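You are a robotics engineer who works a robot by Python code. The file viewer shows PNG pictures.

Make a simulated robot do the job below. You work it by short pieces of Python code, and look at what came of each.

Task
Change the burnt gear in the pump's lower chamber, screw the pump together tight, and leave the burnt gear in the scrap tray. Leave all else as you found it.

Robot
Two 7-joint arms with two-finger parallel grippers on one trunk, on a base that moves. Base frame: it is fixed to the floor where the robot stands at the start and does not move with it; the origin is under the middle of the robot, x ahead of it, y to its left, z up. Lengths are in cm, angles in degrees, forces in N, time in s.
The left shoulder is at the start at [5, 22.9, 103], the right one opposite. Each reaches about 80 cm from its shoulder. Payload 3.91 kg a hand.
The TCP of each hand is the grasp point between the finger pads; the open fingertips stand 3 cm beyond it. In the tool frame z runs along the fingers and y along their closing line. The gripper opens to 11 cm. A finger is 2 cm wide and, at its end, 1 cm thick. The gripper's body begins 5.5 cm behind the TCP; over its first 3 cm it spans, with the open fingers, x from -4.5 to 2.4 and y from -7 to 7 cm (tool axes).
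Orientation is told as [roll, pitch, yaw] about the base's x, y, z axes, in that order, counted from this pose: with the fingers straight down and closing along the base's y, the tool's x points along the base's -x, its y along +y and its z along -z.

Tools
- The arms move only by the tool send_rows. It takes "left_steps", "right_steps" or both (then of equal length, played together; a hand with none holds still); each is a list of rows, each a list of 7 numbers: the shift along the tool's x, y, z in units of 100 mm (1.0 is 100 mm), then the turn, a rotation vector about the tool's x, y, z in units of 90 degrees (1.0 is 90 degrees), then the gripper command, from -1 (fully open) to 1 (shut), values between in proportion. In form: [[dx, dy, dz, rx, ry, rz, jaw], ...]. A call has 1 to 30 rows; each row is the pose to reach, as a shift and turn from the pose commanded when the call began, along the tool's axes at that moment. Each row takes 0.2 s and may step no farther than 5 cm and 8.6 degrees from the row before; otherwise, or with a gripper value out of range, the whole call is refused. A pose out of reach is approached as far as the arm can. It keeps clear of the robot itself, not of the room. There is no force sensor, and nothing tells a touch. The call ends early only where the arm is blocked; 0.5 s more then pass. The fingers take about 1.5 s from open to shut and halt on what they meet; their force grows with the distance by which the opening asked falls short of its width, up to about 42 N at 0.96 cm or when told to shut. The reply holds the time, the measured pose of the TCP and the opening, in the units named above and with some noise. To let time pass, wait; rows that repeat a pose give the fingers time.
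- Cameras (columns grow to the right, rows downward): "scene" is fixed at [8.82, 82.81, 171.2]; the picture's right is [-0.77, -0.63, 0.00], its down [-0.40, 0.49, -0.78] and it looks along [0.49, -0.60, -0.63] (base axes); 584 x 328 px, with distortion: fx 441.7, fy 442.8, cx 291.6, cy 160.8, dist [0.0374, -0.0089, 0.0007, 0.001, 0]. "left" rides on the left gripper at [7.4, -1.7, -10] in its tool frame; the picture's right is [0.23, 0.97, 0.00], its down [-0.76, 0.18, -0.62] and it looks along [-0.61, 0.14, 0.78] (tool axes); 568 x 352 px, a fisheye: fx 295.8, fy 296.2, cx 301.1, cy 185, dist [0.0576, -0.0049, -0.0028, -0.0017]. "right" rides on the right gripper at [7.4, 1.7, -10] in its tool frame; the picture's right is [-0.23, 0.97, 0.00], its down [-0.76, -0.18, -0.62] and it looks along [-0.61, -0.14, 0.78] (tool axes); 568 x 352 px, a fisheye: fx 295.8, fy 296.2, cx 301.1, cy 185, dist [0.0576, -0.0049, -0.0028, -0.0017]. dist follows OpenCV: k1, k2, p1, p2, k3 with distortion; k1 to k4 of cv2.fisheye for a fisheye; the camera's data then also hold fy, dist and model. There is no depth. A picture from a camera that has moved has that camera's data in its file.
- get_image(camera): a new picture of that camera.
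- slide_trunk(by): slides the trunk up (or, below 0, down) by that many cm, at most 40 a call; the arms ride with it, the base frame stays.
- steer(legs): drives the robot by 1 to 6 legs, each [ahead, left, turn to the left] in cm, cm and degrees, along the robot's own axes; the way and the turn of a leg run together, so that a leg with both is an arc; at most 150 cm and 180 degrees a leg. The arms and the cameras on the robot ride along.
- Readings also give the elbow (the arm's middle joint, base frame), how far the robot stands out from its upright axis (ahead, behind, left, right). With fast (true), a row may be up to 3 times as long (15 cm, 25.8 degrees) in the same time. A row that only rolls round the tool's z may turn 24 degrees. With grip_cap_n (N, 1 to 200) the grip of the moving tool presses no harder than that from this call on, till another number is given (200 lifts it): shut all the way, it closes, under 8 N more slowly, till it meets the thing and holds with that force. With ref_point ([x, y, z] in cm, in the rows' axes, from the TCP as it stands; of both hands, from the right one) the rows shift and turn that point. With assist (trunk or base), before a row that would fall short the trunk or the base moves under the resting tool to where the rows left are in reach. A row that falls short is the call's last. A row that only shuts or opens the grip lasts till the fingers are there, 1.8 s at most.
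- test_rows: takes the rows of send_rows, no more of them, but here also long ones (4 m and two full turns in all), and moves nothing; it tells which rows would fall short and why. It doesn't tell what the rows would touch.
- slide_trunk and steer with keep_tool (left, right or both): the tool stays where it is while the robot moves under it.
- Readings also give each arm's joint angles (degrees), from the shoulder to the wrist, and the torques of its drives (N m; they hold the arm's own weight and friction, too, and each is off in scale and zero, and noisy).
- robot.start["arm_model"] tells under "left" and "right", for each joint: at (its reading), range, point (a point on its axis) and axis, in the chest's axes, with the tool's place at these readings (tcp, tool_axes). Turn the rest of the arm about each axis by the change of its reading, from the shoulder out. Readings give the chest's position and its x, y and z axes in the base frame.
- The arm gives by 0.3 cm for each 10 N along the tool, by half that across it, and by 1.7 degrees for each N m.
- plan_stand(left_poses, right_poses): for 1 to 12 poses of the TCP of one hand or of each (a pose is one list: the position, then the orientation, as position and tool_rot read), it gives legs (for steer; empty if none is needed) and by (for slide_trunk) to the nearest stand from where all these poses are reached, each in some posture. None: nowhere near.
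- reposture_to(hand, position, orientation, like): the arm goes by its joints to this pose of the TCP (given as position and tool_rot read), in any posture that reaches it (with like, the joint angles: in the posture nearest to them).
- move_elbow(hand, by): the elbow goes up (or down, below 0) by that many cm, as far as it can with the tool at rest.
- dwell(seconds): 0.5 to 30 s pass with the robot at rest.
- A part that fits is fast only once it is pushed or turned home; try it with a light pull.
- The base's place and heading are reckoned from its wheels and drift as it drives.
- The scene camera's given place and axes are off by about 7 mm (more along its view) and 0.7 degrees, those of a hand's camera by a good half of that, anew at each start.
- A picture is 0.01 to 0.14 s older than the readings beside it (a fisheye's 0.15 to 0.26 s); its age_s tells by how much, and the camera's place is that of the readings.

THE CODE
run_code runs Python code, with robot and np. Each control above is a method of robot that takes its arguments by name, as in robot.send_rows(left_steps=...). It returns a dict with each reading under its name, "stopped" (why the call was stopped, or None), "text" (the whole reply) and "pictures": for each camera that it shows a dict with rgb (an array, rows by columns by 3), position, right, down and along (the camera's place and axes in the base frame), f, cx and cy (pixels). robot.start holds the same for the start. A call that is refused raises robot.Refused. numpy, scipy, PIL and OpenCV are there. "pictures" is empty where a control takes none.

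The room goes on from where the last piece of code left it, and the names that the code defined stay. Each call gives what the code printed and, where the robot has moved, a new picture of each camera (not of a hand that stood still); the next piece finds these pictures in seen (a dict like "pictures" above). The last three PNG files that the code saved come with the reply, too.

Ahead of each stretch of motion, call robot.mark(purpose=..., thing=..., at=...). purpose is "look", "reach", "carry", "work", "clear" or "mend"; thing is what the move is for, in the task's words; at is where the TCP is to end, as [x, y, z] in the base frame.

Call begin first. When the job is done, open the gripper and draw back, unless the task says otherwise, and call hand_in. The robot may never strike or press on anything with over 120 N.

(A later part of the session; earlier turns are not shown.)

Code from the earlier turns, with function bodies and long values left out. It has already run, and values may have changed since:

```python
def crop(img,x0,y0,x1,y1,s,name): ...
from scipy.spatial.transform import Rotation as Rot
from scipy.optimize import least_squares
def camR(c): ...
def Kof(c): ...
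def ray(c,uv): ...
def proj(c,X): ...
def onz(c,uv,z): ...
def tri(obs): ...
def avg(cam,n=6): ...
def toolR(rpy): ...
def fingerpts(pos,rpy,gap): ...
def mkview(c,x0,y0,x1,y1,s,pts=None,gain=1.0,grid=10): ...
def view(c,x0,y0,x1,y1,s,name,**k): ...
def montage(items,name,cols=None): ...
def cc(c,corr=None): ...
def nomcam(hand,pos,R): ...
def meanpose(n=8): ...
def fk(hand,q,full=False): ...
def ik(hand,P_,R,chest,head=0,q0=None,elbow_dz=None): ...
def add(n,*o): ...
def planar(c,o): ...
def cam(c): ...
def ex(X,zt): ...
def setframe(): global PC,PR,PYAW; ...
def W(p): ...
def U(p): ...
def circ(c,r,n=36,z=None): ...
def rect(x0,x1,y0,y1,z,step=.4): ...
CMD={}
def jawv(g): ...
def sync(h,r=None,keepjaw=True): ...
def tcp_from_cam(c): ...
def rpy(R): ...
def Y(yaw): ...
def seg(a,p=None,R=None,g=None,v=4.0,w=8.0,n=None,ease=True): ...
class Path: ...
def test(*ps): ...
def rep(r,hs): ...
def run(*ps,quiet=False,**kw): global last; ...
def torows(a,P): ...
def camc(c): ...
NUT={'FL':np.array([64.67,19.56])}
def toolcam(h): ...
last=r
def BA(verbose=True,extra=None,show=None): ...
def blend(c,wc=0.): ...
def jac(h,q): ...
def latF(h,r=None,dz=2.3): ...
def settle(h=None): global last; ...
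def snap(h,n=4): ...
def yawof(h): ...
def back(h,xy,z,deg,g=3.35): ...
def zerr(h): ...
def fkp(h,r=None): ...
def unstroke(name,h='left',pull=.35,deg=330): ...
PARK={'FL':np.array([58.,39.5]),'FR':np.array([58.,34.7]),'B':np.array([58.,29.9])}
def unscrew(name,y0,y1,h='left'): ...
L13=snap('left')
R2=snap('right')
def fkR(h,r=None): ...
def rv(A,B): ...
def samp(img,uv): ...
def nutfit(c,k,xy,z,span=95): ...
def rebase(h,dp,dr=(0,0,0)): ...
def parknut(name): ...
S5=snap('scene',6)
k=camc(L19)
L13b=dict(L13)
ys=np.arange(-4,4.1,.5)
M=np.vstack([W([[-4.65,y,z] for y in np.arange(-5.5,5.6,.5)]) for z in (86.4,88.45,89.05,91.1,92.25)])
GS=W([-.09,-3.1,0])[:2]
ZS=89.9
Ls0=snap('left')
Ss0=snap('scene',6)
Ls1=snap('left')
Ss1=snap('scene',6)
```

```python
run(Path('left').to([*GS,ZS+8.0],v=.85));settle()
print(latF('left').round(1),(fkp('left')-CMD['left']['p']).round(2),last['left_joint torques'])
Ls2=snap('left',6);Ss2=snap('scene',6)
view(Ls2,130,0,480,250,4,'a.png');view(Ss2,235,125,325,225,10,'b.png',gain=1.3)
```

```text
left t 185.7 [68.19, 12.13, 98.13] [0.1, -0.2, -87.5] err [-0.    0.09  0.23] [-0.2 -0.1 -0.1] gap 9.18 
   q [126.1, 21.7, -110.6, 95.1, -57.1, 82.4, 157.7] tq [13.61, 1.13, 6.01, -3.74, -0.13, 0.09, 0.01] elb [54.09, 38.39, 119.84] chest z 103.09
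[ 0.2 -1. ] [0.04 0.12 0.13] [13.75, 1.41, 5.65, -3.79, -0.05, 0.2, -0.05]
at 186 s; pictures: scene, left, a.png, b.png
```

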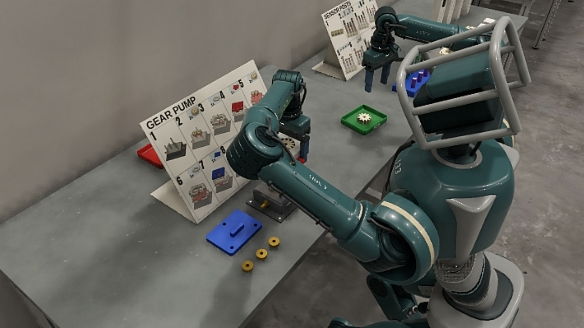

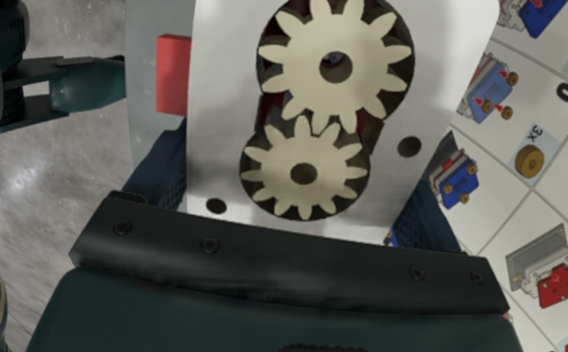

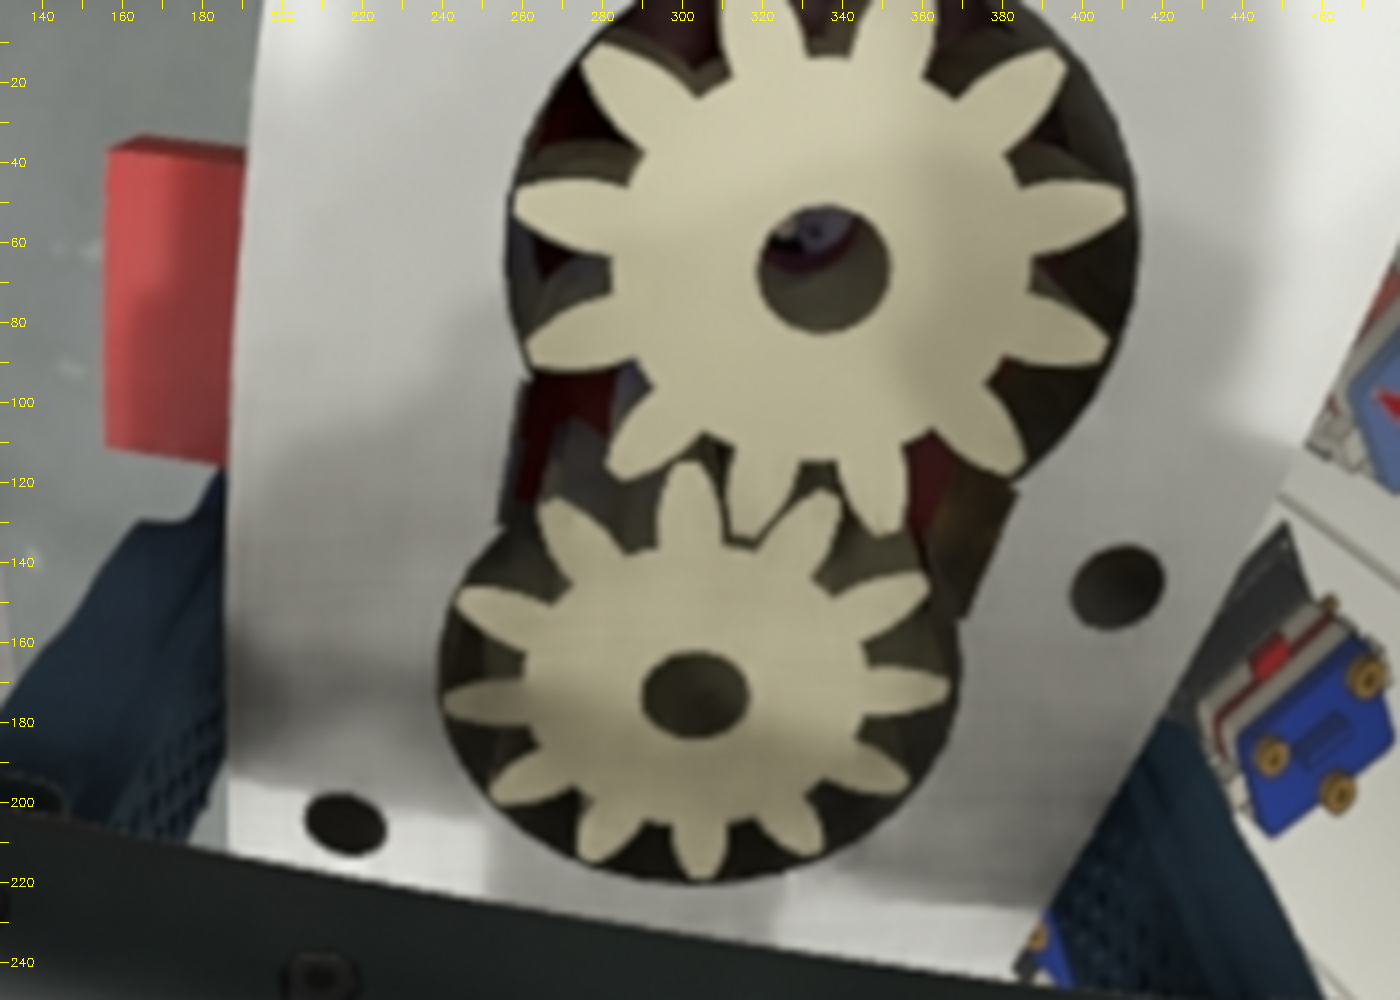

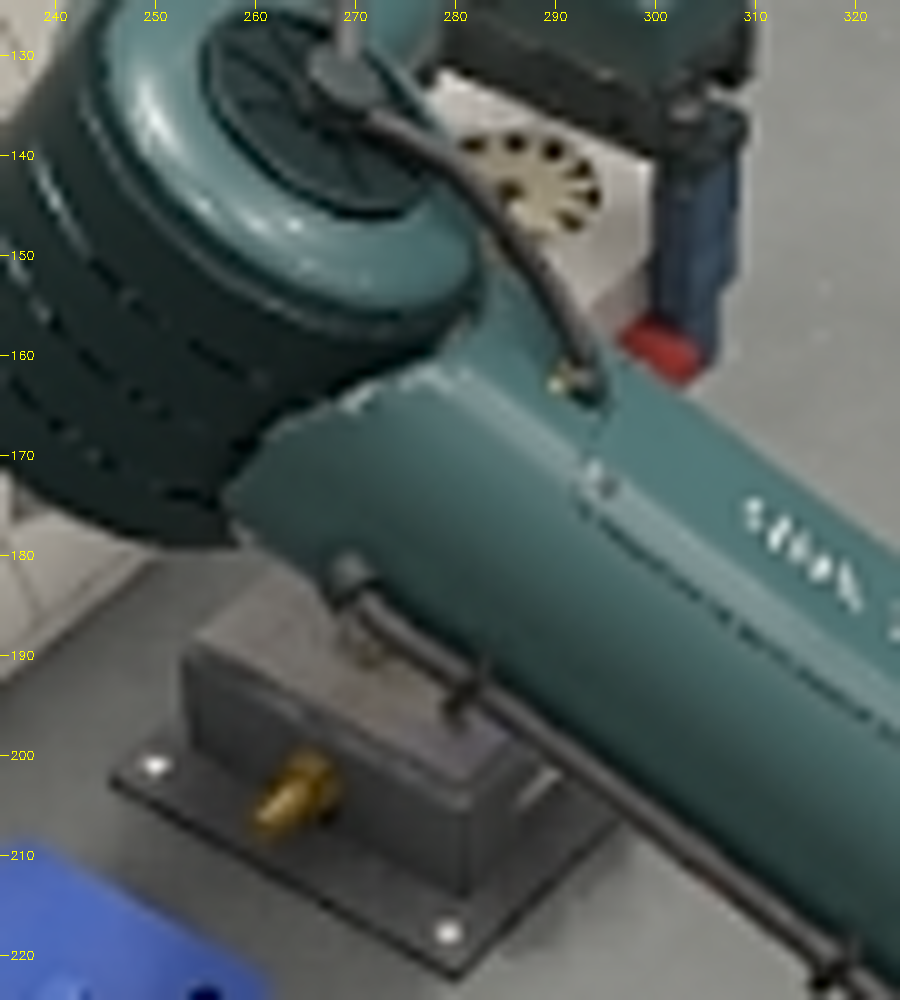

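```python
HOLD=np.array([68.2,47.5,85.65])
p=Path('left').curve([[GS[0],GS[1]+.3,98.8],[68.2,27.5,98.8],[68.2,47.5,90.5],[68.2,47.5,88]],v=2.4,r=3);print(len(p.P));test(p)
run(p);assert last['left_finger_gap']>8.8
run(Path('left').to(HOLD,v=.9));settle()
Ls3=snap('left');Ss3=snap('scene',8)
view(Ls3,130,0,480,250,3,'a.png');view(Ss3,235,135,325,225,11,'b.png',gain=1.2)
```

```text
21
every row is in reach
left t 191.3 [68.45, 47.64, 88.31] [0.1, 0.0, -87.4] err [0.25 0.14 0.31] [ 0.  -0.1 -0. ] gap 9.18 
   q [122.2, 71.8, -122.0, 98.3, -80.8, 87.5, 116.3] tq [11.15, -5.38, 7.13, -1.39, -0.05, 0.23, -0.08] elb [40.14, 57.7, 108.31] chest z 103.13
left t 192.3 [68.31, 47.54, 85.73] [0.1, 0.0, -87.4] err [0.11 0.04 0.08] [ 0.  -0.1 -0. ] gap 9.18 
   q [119.3, 71.9, -122.7, 98.8, -82.2, 84.1, 116.6] tq [11.03, -5.25, 7.01, -1.18, -0.19, 0.06, 0.03] elb [40.28, 58.01, 107.54] chest z 103.13
at 193 s; pictures: scene, left, a.png, b.png
```

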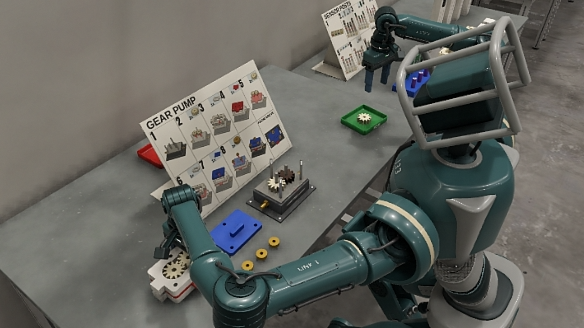

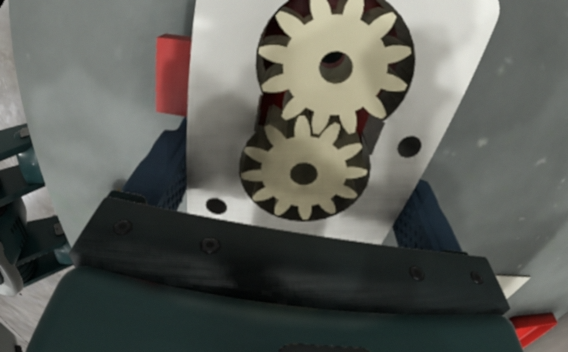

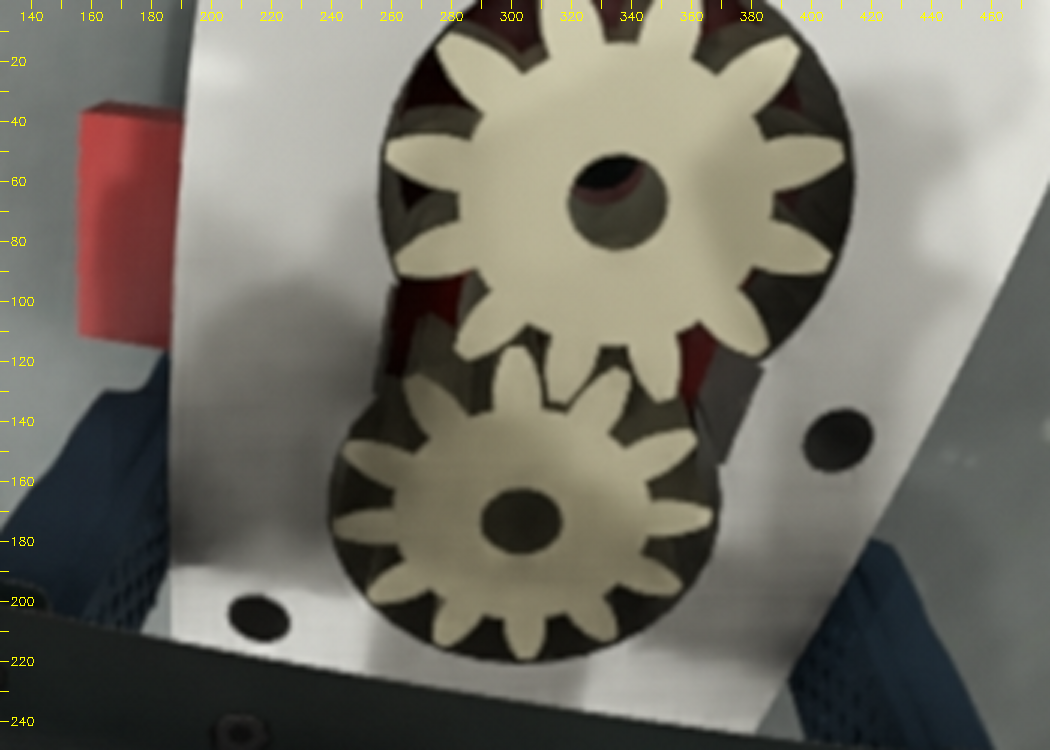

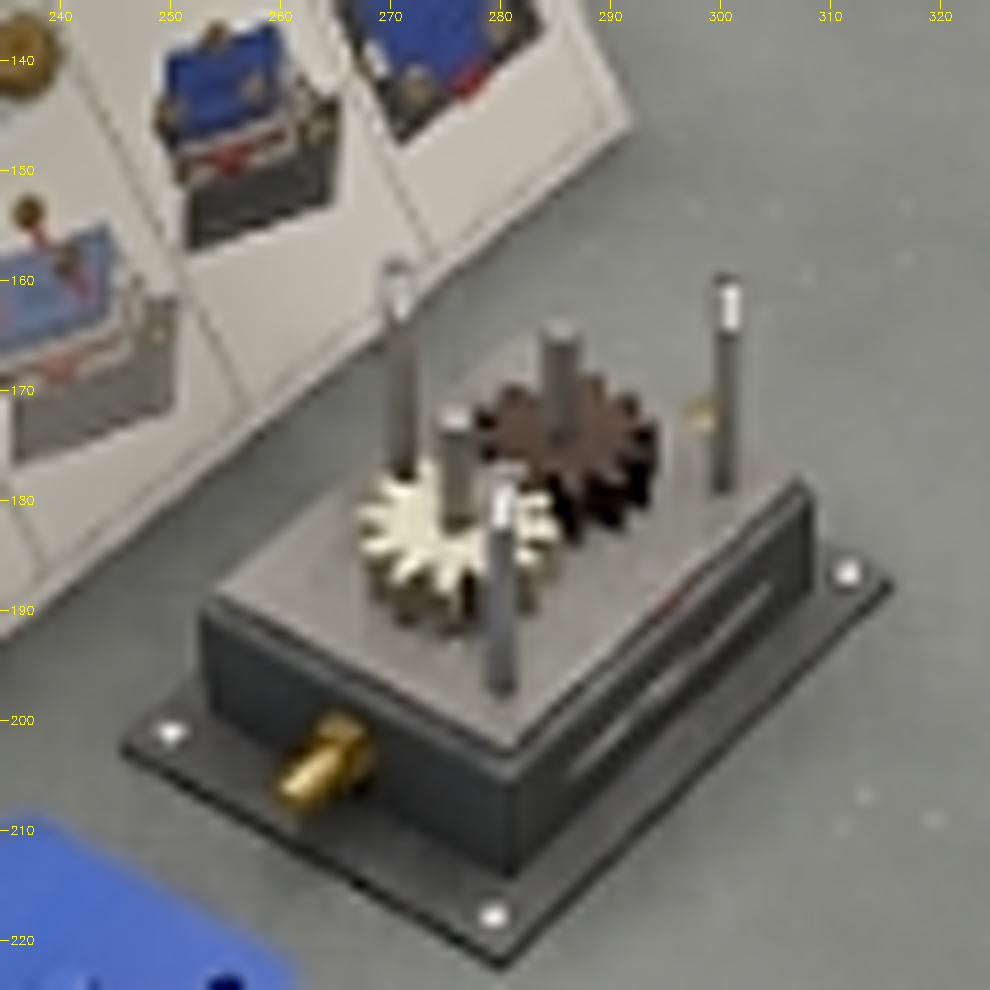

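```python
BG=W([-.06,-2.2,0])[:2];print(BG)
robot.mark(purpose='reach',thing='burnt gear',at=[*BG,89.8])
p=Path('right').curve([[67.5,0,101],[*BG,100],[*BG,98]],R=Y(-99),g=6.2,r=4);print(len(p.P));test(p)
run(p);settle()
R4=snap('right');k=camc(R4)
M=np.vstack([circ([*NUT[n],93.68],.3,12) for n in NUT]+[circ([*W([-.06,s*2.18,0])[:2],88.2],2.5,36) for s in (1,-1)])
view(R4,190,0,420,200,6,'a.png',gain=1.5,pts=proj(k,M))
```

```text
[68.17986034 12.93704297]
14
every row is in reach
right t 196.1 [68.3, 12.87, 97.86] [0.0, -0.3, -99.5] err [ 0.12 -0.07 -0.14] [-0.3  0.  -0.5] gap 6.29 
   q [127.8, -3.2, -114.6, 75.5, -46.0, 78.9, -15.1] tq [13.04, 3.77, 3.96, -4.2, -0.06, 0.1, 0.05] elb [54.53, -13.36, 121.12] chest z 103.14
at 197 s; pictures: scene, right, a.png
```

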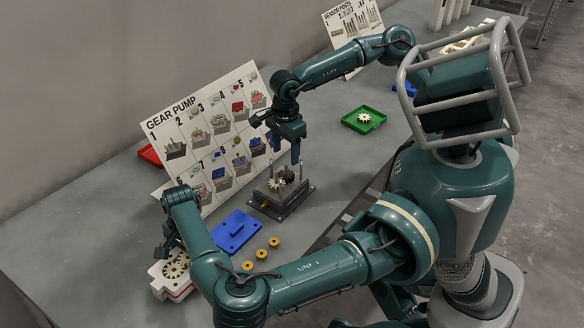

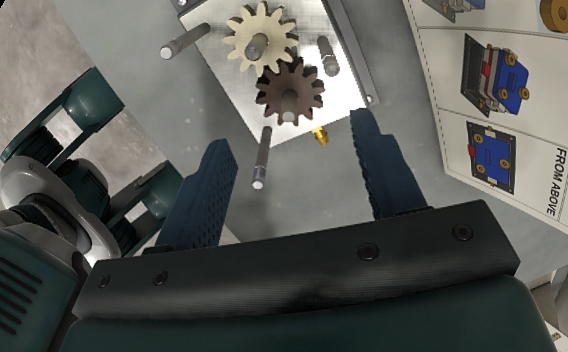

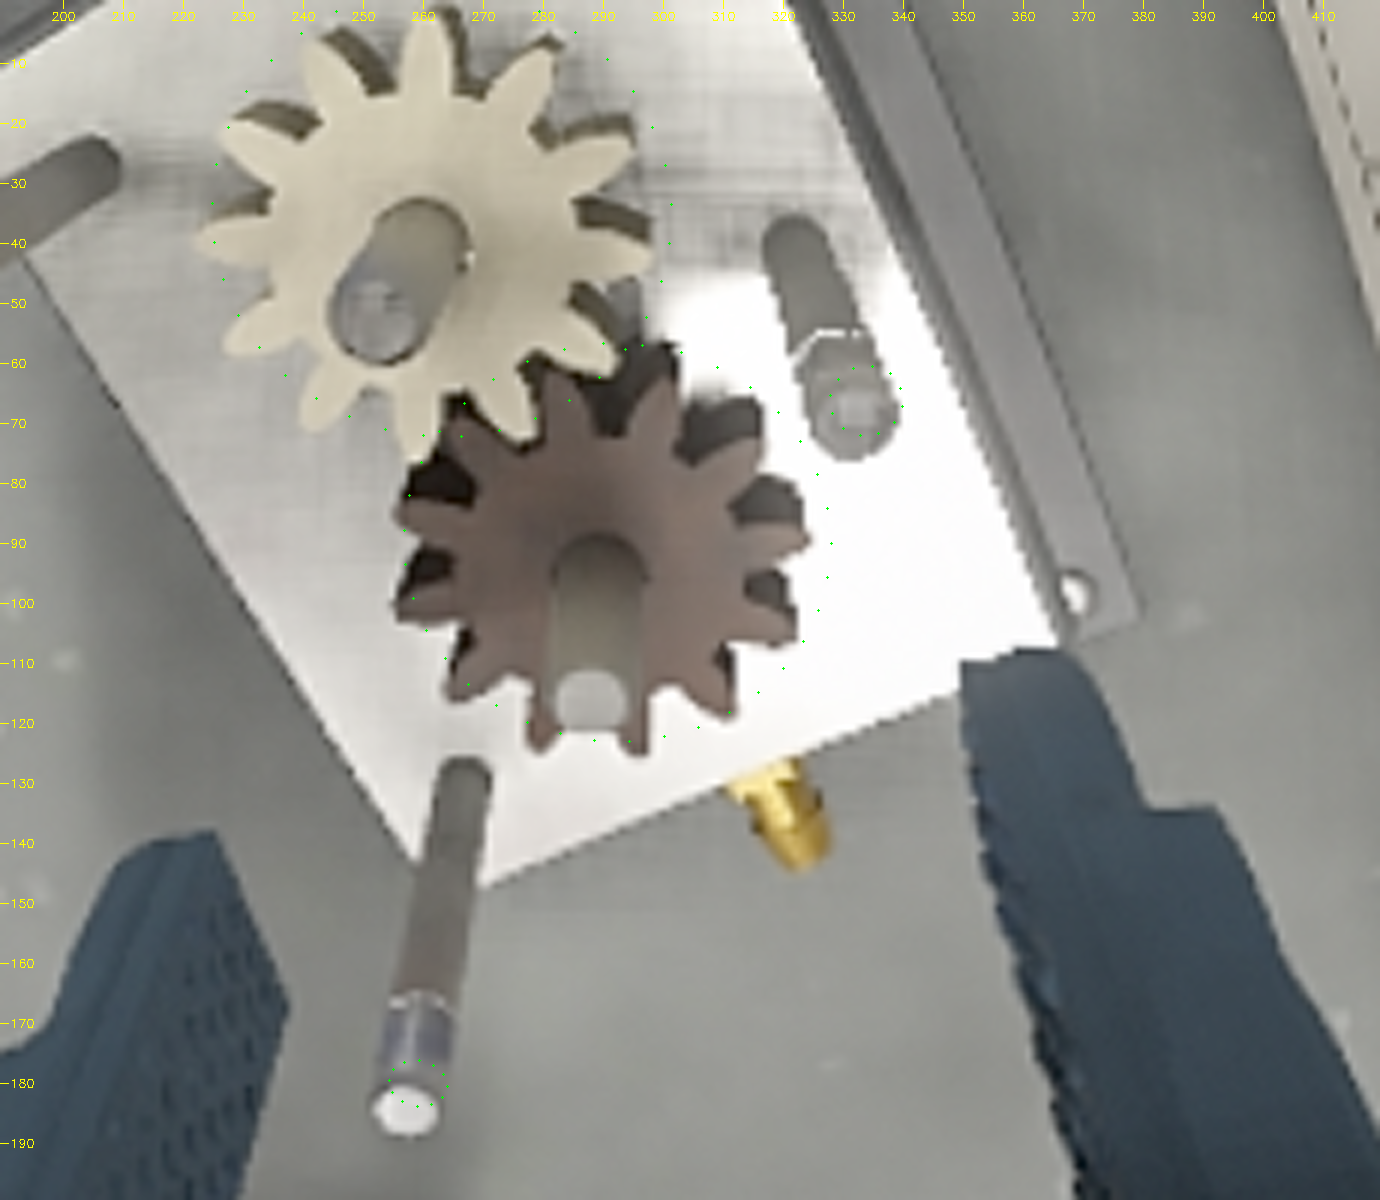

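```python
view(R4,150,0,230,80,10,'a.png',gain=1.2)
def blobc(c,uv,r=8,thr=None):
    I=c['rgb'].astype(float).mean(2);u,v=int(uv[0]),int(uv[1]);a=I[v-r:v+r+1,u-r:u+r+1];t=thr or (a.max()+np.median(a))/2
    yy,xx=np.nonzero(a>t);return np.array([xx.mean()+u-r,yy.mean()+v-r])
fl_uv=blobc(R4,(167,50),9);print(fl_uv)
def shiftcam(k,x):
    o=dict(k);Rz=Rot.from_euler('z',x[3],degrees=True).as_matrix();o['position']=k['position']+x[:3]
    for a in ('right','down','along'): o[a]=Rz@k[a]
    return o
def pnp(k,P3,uv):
    s=least_squares(lambda x:np.r_[(proj(shiftcam(k,x),P3)-uv).ravel(),x[3]/.5],np.zeros(4));return s.x,s.fun[:-1].reshape(-1,2).round(1)
P3=np.array([[*NUT['FR'],93.68],[*NUT['B'],93.68],[*NUT['FL'],93.68],[*NUT['B'],86.45],[*NUT['FR'],86.45]])
uv=np.array([(257,184.7),(332,68),fl_uv,(322,40.5),(267.3,129.3)])
x,res=pnp(k,P3,uv);print(x.round(2),res)
k2=shiftcam(k,x)
tb=np.array([(280.5,61.3),(300.5,62.3),(316,73),(324.3,89),(321.5,106),(311,119),(295.5,125.3),(279.3,125),(264.5,116),(255.3,102),(255.5,85),(264.5,69.5)])
tw=np.array([(260.7,2),(280.5,8),(294.5,23.5),(298,42.7),(292.3,60),(277.5,73),(259.3,76.5),(240.5,71),(227,57.5),(222.3,39),(226.5,20),(241,6)])
def gearfit(k,t,z):
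    Q=onz(k,t,z);c_=Q.mean(0);an=np.arctan2(*(Q-c_)[:,1::-1].T);return c_,np.linalg.norm(Q-c_,axis=1).mean(),(np.degrees(np.angle(np.exp(12j*an).mean()))/12)%30
for z in (88.0,88.3):
    for t in (tb,tw): g=gearfit(k2,t,z);print(z,g,U(g[0]).round(2))
for z in (91.2,91.6): print(U(onz(k2,[(287.7,116.3),(252,52)],z)).round(2))
```

```text
[165.42857143  52.65934066]
[ 0.17  0.02 -0.3  -0.32] [[ 0.4 -0.2]
 [-0.2  1.6]
 [-0.5 -0.7]
 [-0.1 -0.4]
 [ 0.5 -0.9]]
88.0 (array([68.00404078, 12.87939461, 88.        ]), np.float64(2.4735792382980484), np.float64(17.824361861735795)) [-0.24 -2.25 88.  ]
88.0 (array([67.86309665, 17.20388121, 88.        ]), np.float64(2.506477522479537), np.float64(2.223580975078285)) [-0.18  2.08 88.  ]
88.3 (array([68.06149969, 12.98372359, 88.3       ]), np.float64(2.4359032446604862), np.float64(17.82436186173578)) [-0.18 -2.15 88.3 ]
88.3 (array([67.92270233, 17.24234235, 88.3       ]), np.float64(2.468300442995879), np.float64(2.2235809750783027)) [-0.12  2.11 88.3 ]
[[-0.27 -2.37 91.2 ]
 [-0.23  2.08 91.2 ]]
[[-0.18 -2.21 91.6 ]
 [-0.13  2.13 91.6 ]]
at 197 s; pictures: a.png
```

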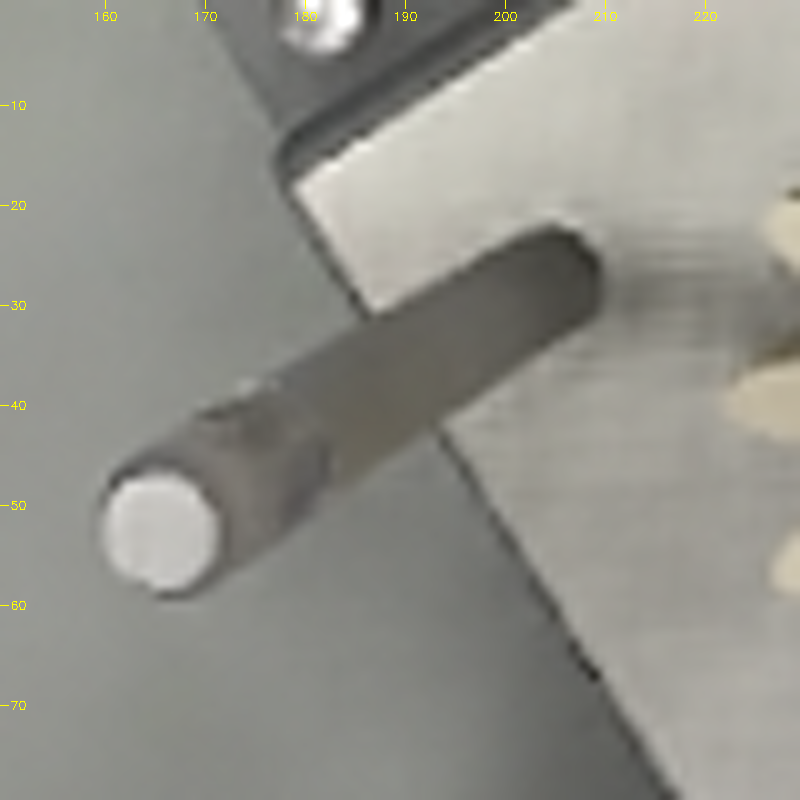

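```python
rebase('right',(.15,.02,-.25),(-.1,-.05,-.45))
BG=np.array([68.05,12.97]);YG=-87.2;ZG=89.85
run(Path('right').to([*BG,96.9],R=Y(YG),g=6.0,n=2),quiet=True)
run(Path('right').to([*BG,91.5],v=2).to([*BG,ZG],v=.9));assert abs(zerr('right'))<.5
run(Path('right').grip(0),grip_cap_n=30);settle();print(latF('right').round(1))
Rb0=snap('right');view(Rb0,190,20,420,230,6,'a.png',gain=1.5)
```

```text
right t 199.0 [68.07, 13.05, 90.09] [0.0, -0.2, -87.2] err [0.02 0.08 0.24] [-0.2 -0.   0. ] gap 5.97 
   q [120.8, -3.5, -117.5, 81.2, -52.8, 70.2, -22.7] tq [11.81, 3.0, 4.11, -3.7, -0.08, -0.06, 0.01] elb [56.86, -13.23, 118.09] chest z 103.11
right t 200.3 [68.09, 13.01, 90.01] [0.2, -0.2, -87.3] err [0.04 0.04 0.16] [-0.2 -0.2 -0.1] gap 4.65 
   q [120.9, -3.5, -117.6, 81.2, -52.9, 70.1, -22.6] tq [12.54, 2.25, 4.75, -2.21, 0.45, 0.1, 0.06] elb [56.86, -13.23, 118.09] chest z 103.1
[ 2.4 -0.4]
at 201 s; pictures: scene, right, a.png
```

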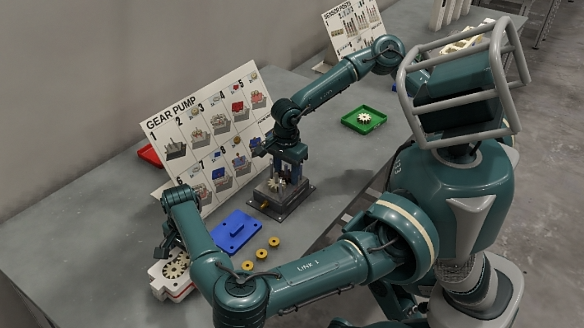

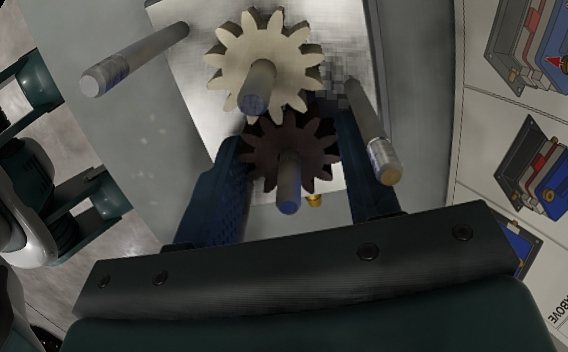

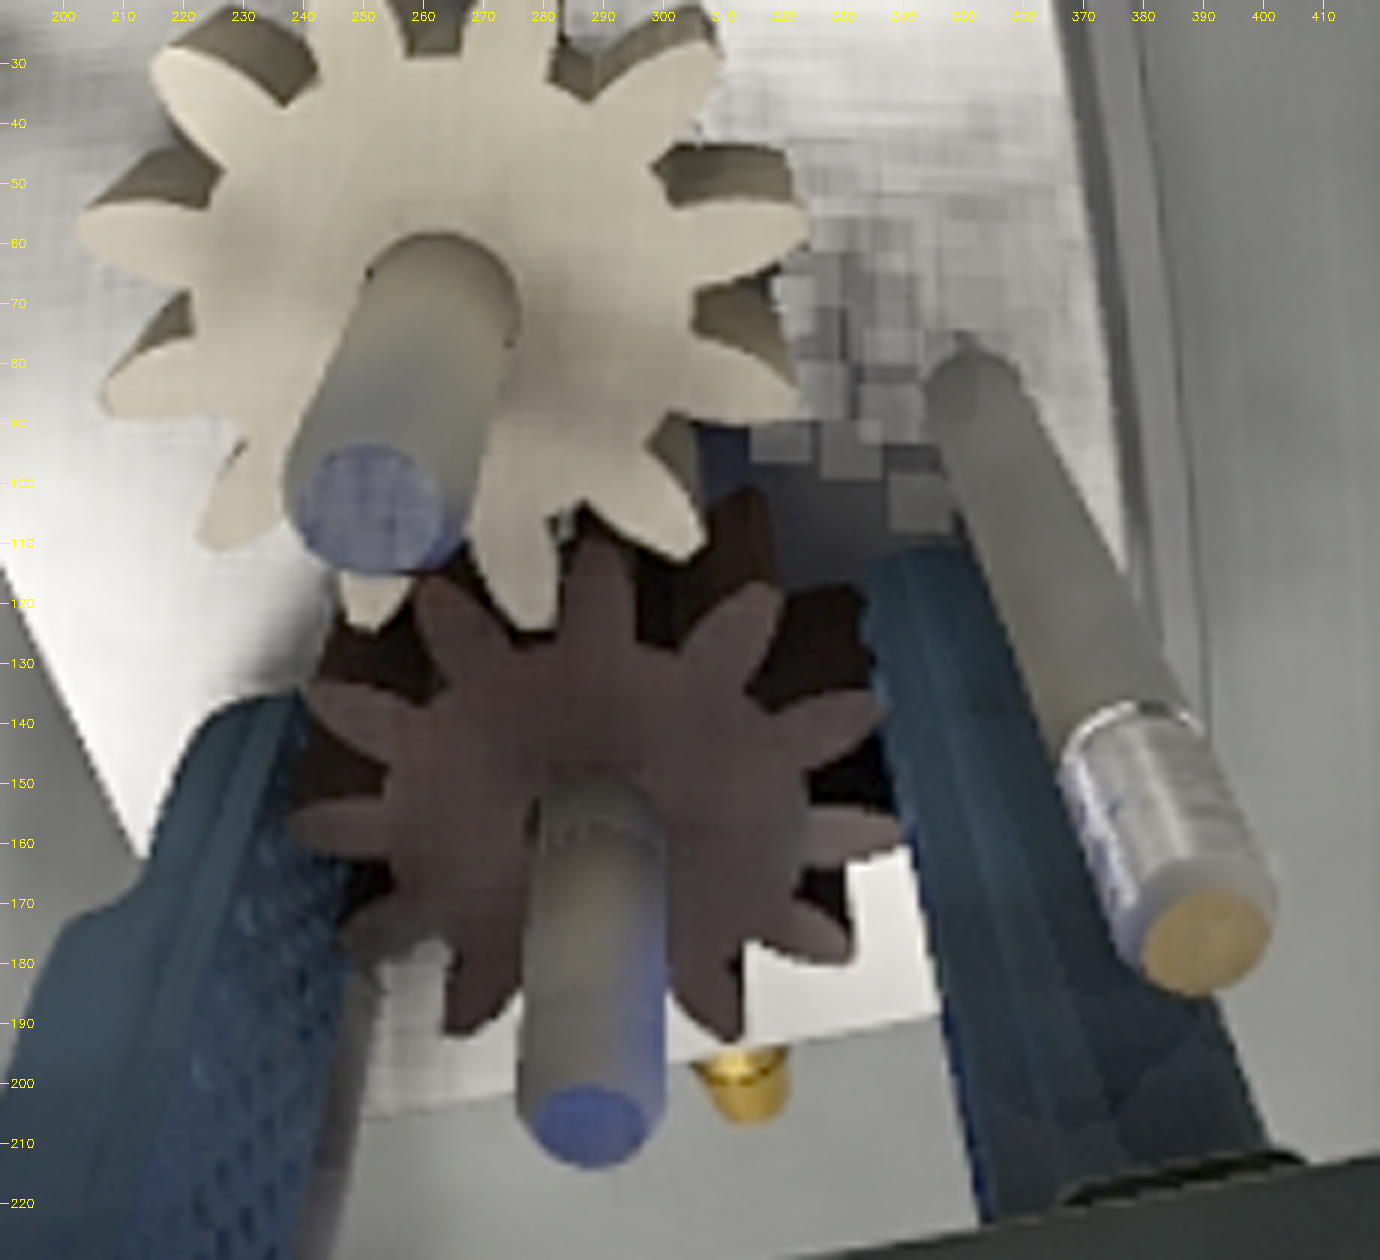

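```python
BG=np.array([68.10,12.97]);PARK['burnt']=np.array([62.,-4.])
robot.mark(purpose='carry',thing='burnt gear',at=[*PARK['burnt'],85.1])
run(Path('right').to([*BG,ZG+.5],n=1).to([*BG,ZG+6.0],v=1.1));settle();print(latF('right').round(1))
assert last['right_finger_gap']>4
Rb1=snap('right',6);view(Rb1,190,20,420,230,6,'a.png',gain=1.7)
```

```text
right t 202.5 [68.04, 12.98, 96.0] [0.1, -0.2, -87.3] err [-0.06  0.01  0.15] [-0.2 -0.1 -0.1] gap 4.65 
   q [125.1, -2.4, -113.1, 77.8, -49.7, 77.8, -24.6] tq [12.76, 3.33, 4.31, -4.02, -0.07, -0.01, 0.01] elb [55.61, -13.92, 120.24] chest z 103.1
[-0.2  0. ]
at 203 s; pictures: scene, right, a.png
```

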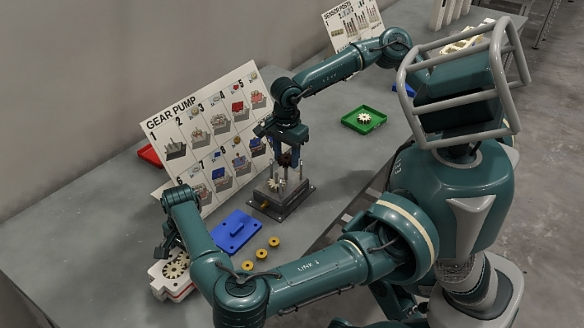

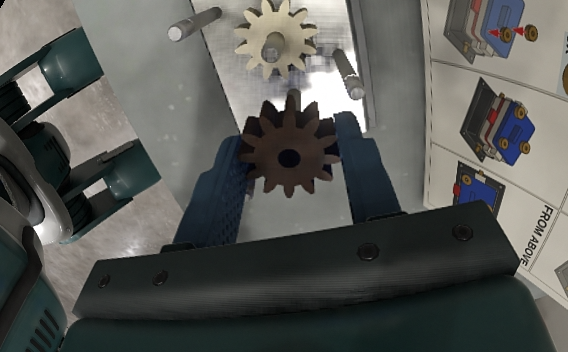

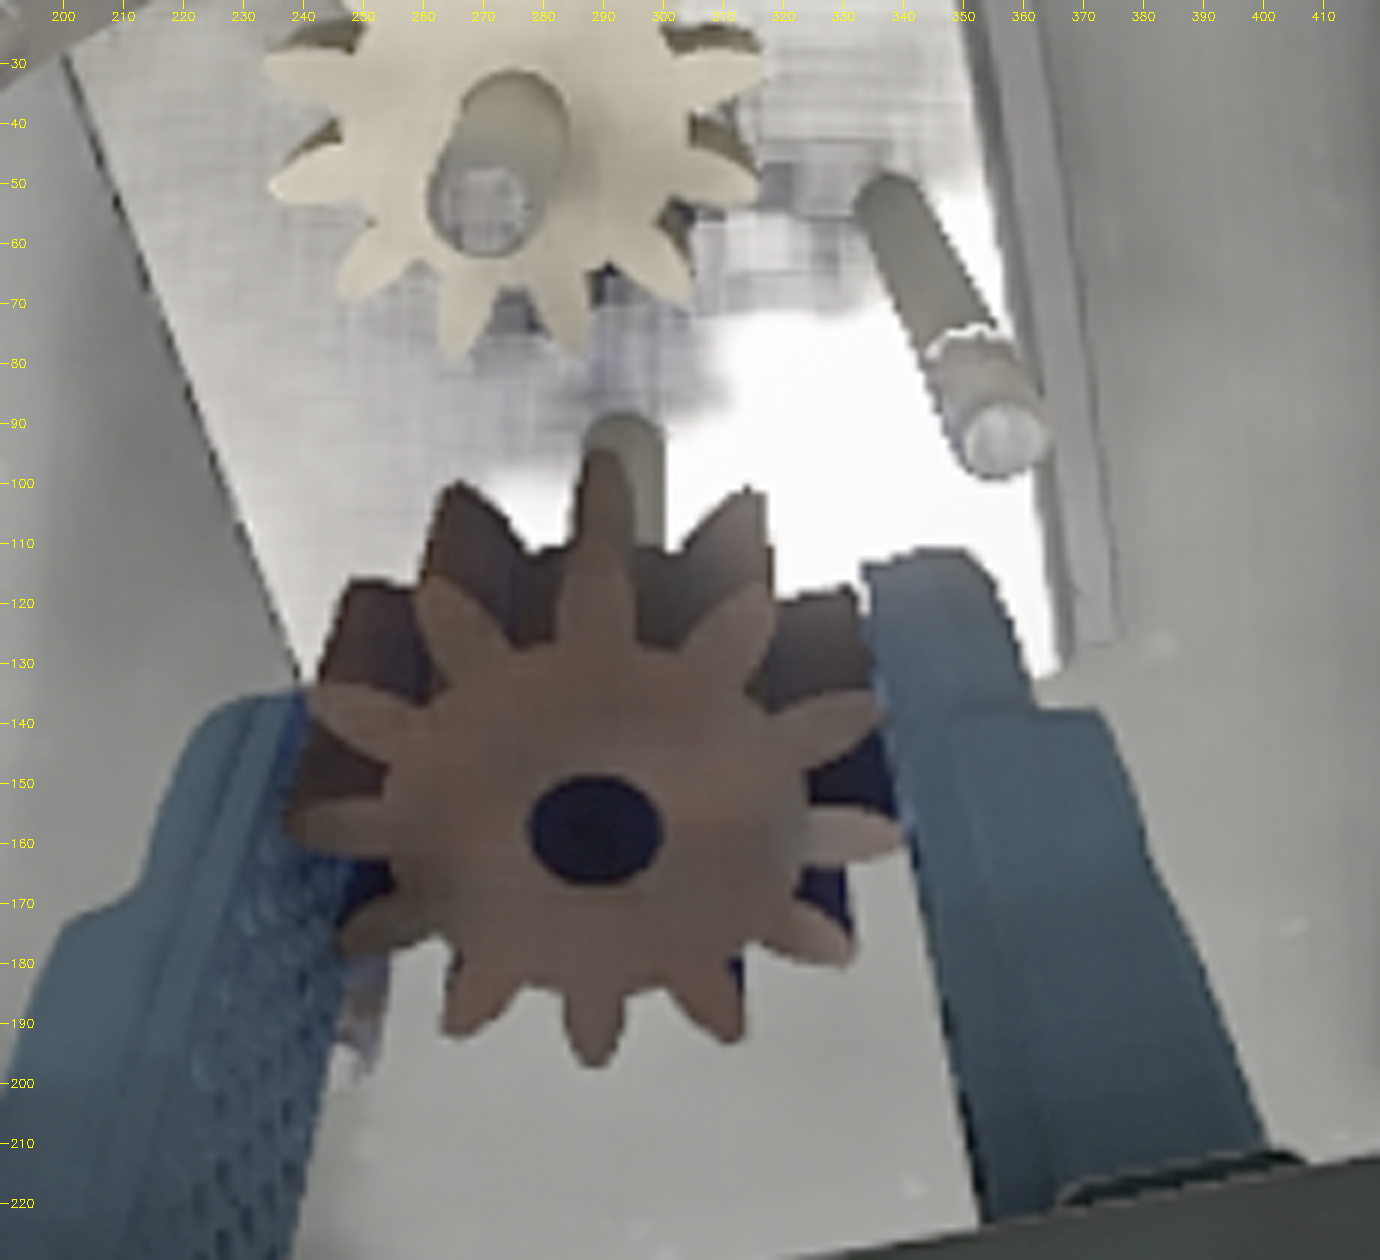

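```python
P_=PARK['burnt']
p=Path('right').curve([[*BG,98.8],[64.5,3.5,98.3],[*P_,92],[*P_,88.2]],v=3,r=2.5)
run(p);print('gap',last['right_finger_gap'])
if last['right_finger_gap']>4:
    f0=fkp('right')-CMD['right']['p']
    run(Path('right').to([*P_,85.5],v=1.4).to([*P_,85.08],n=1));print(f0.round(2),(fkp('right')-CMD['right']['p']).round(2))
tn=np.array([(283.7,82),(296.7,81.3),(308.7,87),(315.7,97.7),(315.7,109.3),(309,119.7),(298.5,125.5),(286.3,126),(275.3,121),(268,111.3),(266.7,99.7),(272.3,88.7)])
R2b=dict(R2);R2b['cmd']=dict(R2['cmd']);R2b['cmd']['p']=R2['cmd']['p']+np.array([.25,-.04,-.15])
for z in (83.6,83.9,84.2): print(gearfit(camc(R2b),tn,z))
print(onz(camc(R2b),[(213,78),(335,31),(255,161)],83.6).round(1))
```

```text
right t 206.1 [62.22, -4.06, 88.45] [0.1, -0.2, -87.3] err [ 0.22 -0.06  0.25] [-0.2 -0.1 -0.1] gap 4.65 
   q [129.4, 26.8, -125.5, 117.6, -63.4, 63.1, -19.5] tq [11.16, 0.26, 4.62, -2.75, 0.04, 0.09, 0.0] elb [52.28, -29.53, 120.49] chest z 103.12
gap 4.65
right t 207.0 [62.13, -3.97, 85.42] [0.1, -0.2, -87.3] err [0.13 0.03 0.34] [-0.2 -0.1 -0.1] gap 4.65 
   q [126.0, 25.4, -127.8, 118.2, -67.8, 59.3, -17.1] tq [11.2, -0.17, 4.39, -1.86, -0.08, -0.05, 0.06] elb [53.88, -28.86, 119.05] chest z 103.12
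[ 0.12 -0.02  0.13] [0.08 0.04 0.08]
(array([ 69.97216395, -31.02804184,  83.6       ]), np.float64(2.4687525154583514), np.float64(23.697055778682234))
(array([ 69.8569512, -30.9676321,  83.9      ]), np.float64(2.4415677104589464), np.float64(23.697055778682227))
(array([ 69.74173846, -30.90722236,  84.2       ]), np.float64(2.414382905459545), np.float64(23.697055778682298))
[[ 64.2 -36.7  83.6]
 [ 64.9 -24.5  83.6]
 [ 74.5 -37.6  83.6]]
at 207 s; pictures: scene, right
```

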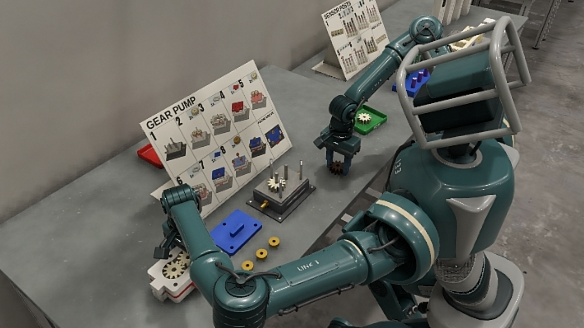

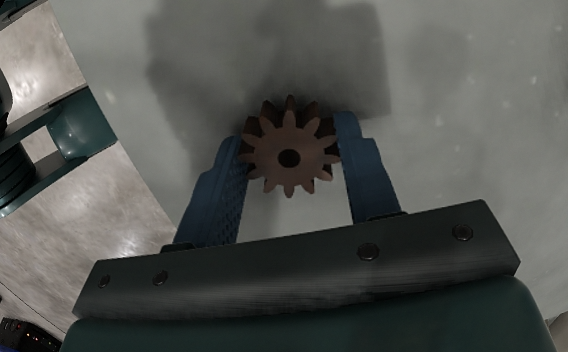

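```python
run(Path('right').to([*P_,84.95],n=1),quiet=True);print((fkp('right')-CMD['right']['p']).round(2),last['right_joint torques'])
robot.mark(purpose='clear',thing='burnt gear',at=[*P_,88.5])
run(Path('right').grip(6.0).by([0,0,3.2],n=1),quiet=True)
NG=np.array([69.88,-30.98])
robot.mark(purpose='reach',thing='new gear',at=[*NG,85.4])
p=Path('right').curve([[63,-8,91],[*NG,91],[*NG,88.6]],R=Y(-81.3),r=3)
run(p);settle()
R5=snap('right');k=camc(R5)
view(R5,190,20,420,230,6,'a.png',gain=1.,pts=proj(k,circ([*NG,83.85],2.45)))
```

```text
[0.09 0.08 0.14] [10.92, -0.32, 4.32, -2.36, -0.08, -0.06, 0.06]
right t 211.7 [70.12, -31.03, 88.81] [-0.1, -0.1, -81.2] err [ 0.24 -0.05  0.21] [-0.1  0.1  0.1] gap 6.07 
   q [122.7, 63.9, -123.8, 98.2, -76.8, 84.5, -69.4] tq [10.66, -3.9, 5.89, -0.95, -0.08, 0.11, 0.04] elb [43.1, -43.9, 110.1] chest z 103.05
at 212 s; pictures: scene, right, a.png
```

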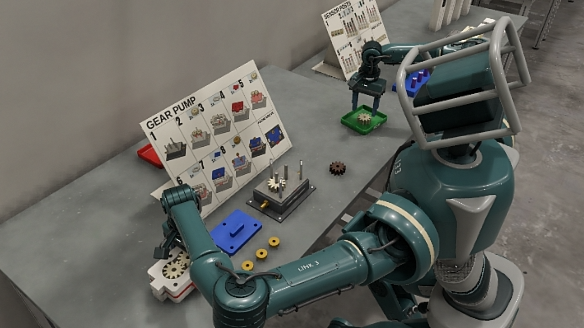

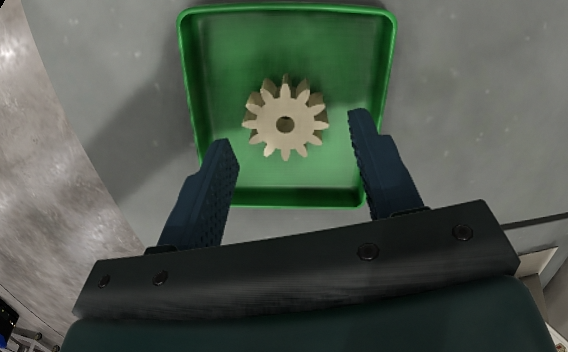

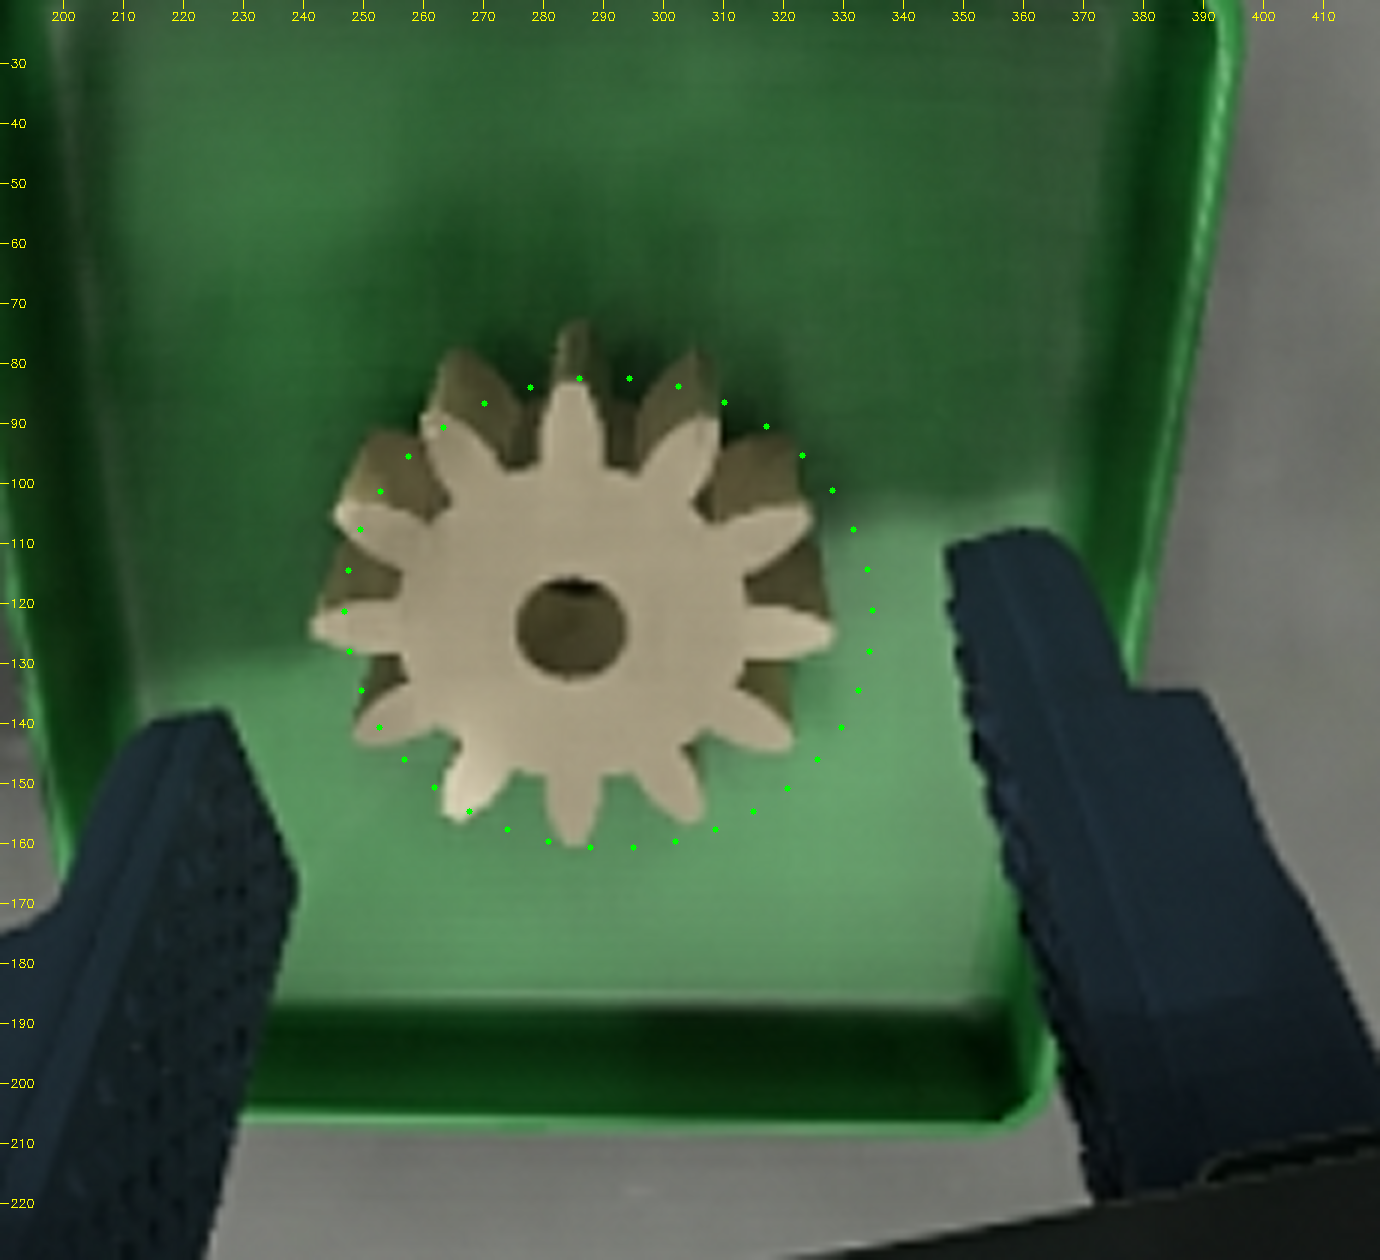

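```python
tn2=np.array([(284.7,83),(308,89.3),(324.5,105),(328.5,125),(321.3,143),(305,156),(285,160.3),(264.5,155.5),(248.7,142),(241.3,123.7),(245.3,104.3),(260.7,88.7)])
tb2=np.array([(289,109.5),(317.7,117),(337,136),(340.3,158),(331.3,179),(311.7,192.5),(288.7,197.2),(265,191.7),(246,177),(237,156.5),(241,135),(260,116)])
print('burnt in hand',[gearfit(toolcam('right'),tb2,z) for z in (1.4,1.55,1.7)],onz(toolcam('right'),(288.8,157.8),1.55))
for z in (83.5,83.7,83.9): print(gearfit(k,tn2,z),onz(k,(284.8,124.3),z).round(2))
```

```text
burnt in hand [(array([1.54277404e-02, 7.28335679e-04, 1.40000000e+00]), np.float64(2.4114705513060506), np.float64(14.946721763968638)), (array([-0.07914113, -0.02913361,  1.55      ]), np.float64(2.4431519722527884), np.float64(14.946721763968641)), (array([-0.17371   , -0.05899556,  1.7       ]), np.float64(2.4748333931995252), np.float64(14.946721763968645))] [-0.09982125 -0.02457115  1.55      ]
(array([ 69.50268159, -31.10898144,  83.5       ]), np.float64(2.482317582286142), np.float64(23.88716258765712)) [ 69.51 -31.12  83.5 ]
(array([ 69.5235519 , -31.00811316,  83.7       ]), np.float64(2.4494447346718773), np.float64(23.887162587657105)) [ 69.53 -31.02  83.7 ]
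(array([ 69.54442221, -30.90724488,  83.9       ]), np.float64(2.416571887057613), np.float64(23.887162587657077)) [ 69.55 -30.92  83.9 ]
at 212 s; pictures: none, as the robot has not moved
```

```python
NG=np.array([69.55,-30.92])
run(Path('right').to([*NG,87.3],R=Y(-81.1),n=1).to([*NG,85.35],n=2),quiet=True);assert abs(zerr('right'))<.55
run(Path('right').grip(0),grip_cap_n=30)
robot.mark(purpose='carry',thing='new gear',at=[*BG,ZG])
run(Path('right').by([0,0,.8],n=1).by([0,0,2.7],n=2));settle()
R6=snap('right',6);view(R6,220,80,360,210,9,'a.png',gain=1.,pts=np.vstack([tb2,[(288.8,157.8)]]))
```

```text
right t 214.1 [69.74, -31.02, 85.43] [-0.2, 0.0, -80.9] err [ 0.19 -0.1   0.08] [-0.   0.2  0.2] gap 4.68 
   q [116.6, 65.5, -121.5, 99.9, -80.6, 81.6, -68.5] tq [9.74, -4.08, 5.86, -1.03, 0.01, 0.01, 0.08] elb [42.9, -44.34, 108.77] chest z 103.24
right t 215.1 [69.65, -31.01, 89.17] [-0.2, 0.0, -80.9] err [ 0.1  -0.09  0.32] [-0.   0.2  0.2] gap 4.68 
   q [119.6, 65.3, -119.0, 99.0, -78.5, 86.8, -69.1] tq [10.12, -4.6, 5.96, -1.44, 0.03, 0.05, 0.0] elb [42.87, -44.19, 109.59] chest z 103.23
at 216 s; pictures: scene, right, a.png
```

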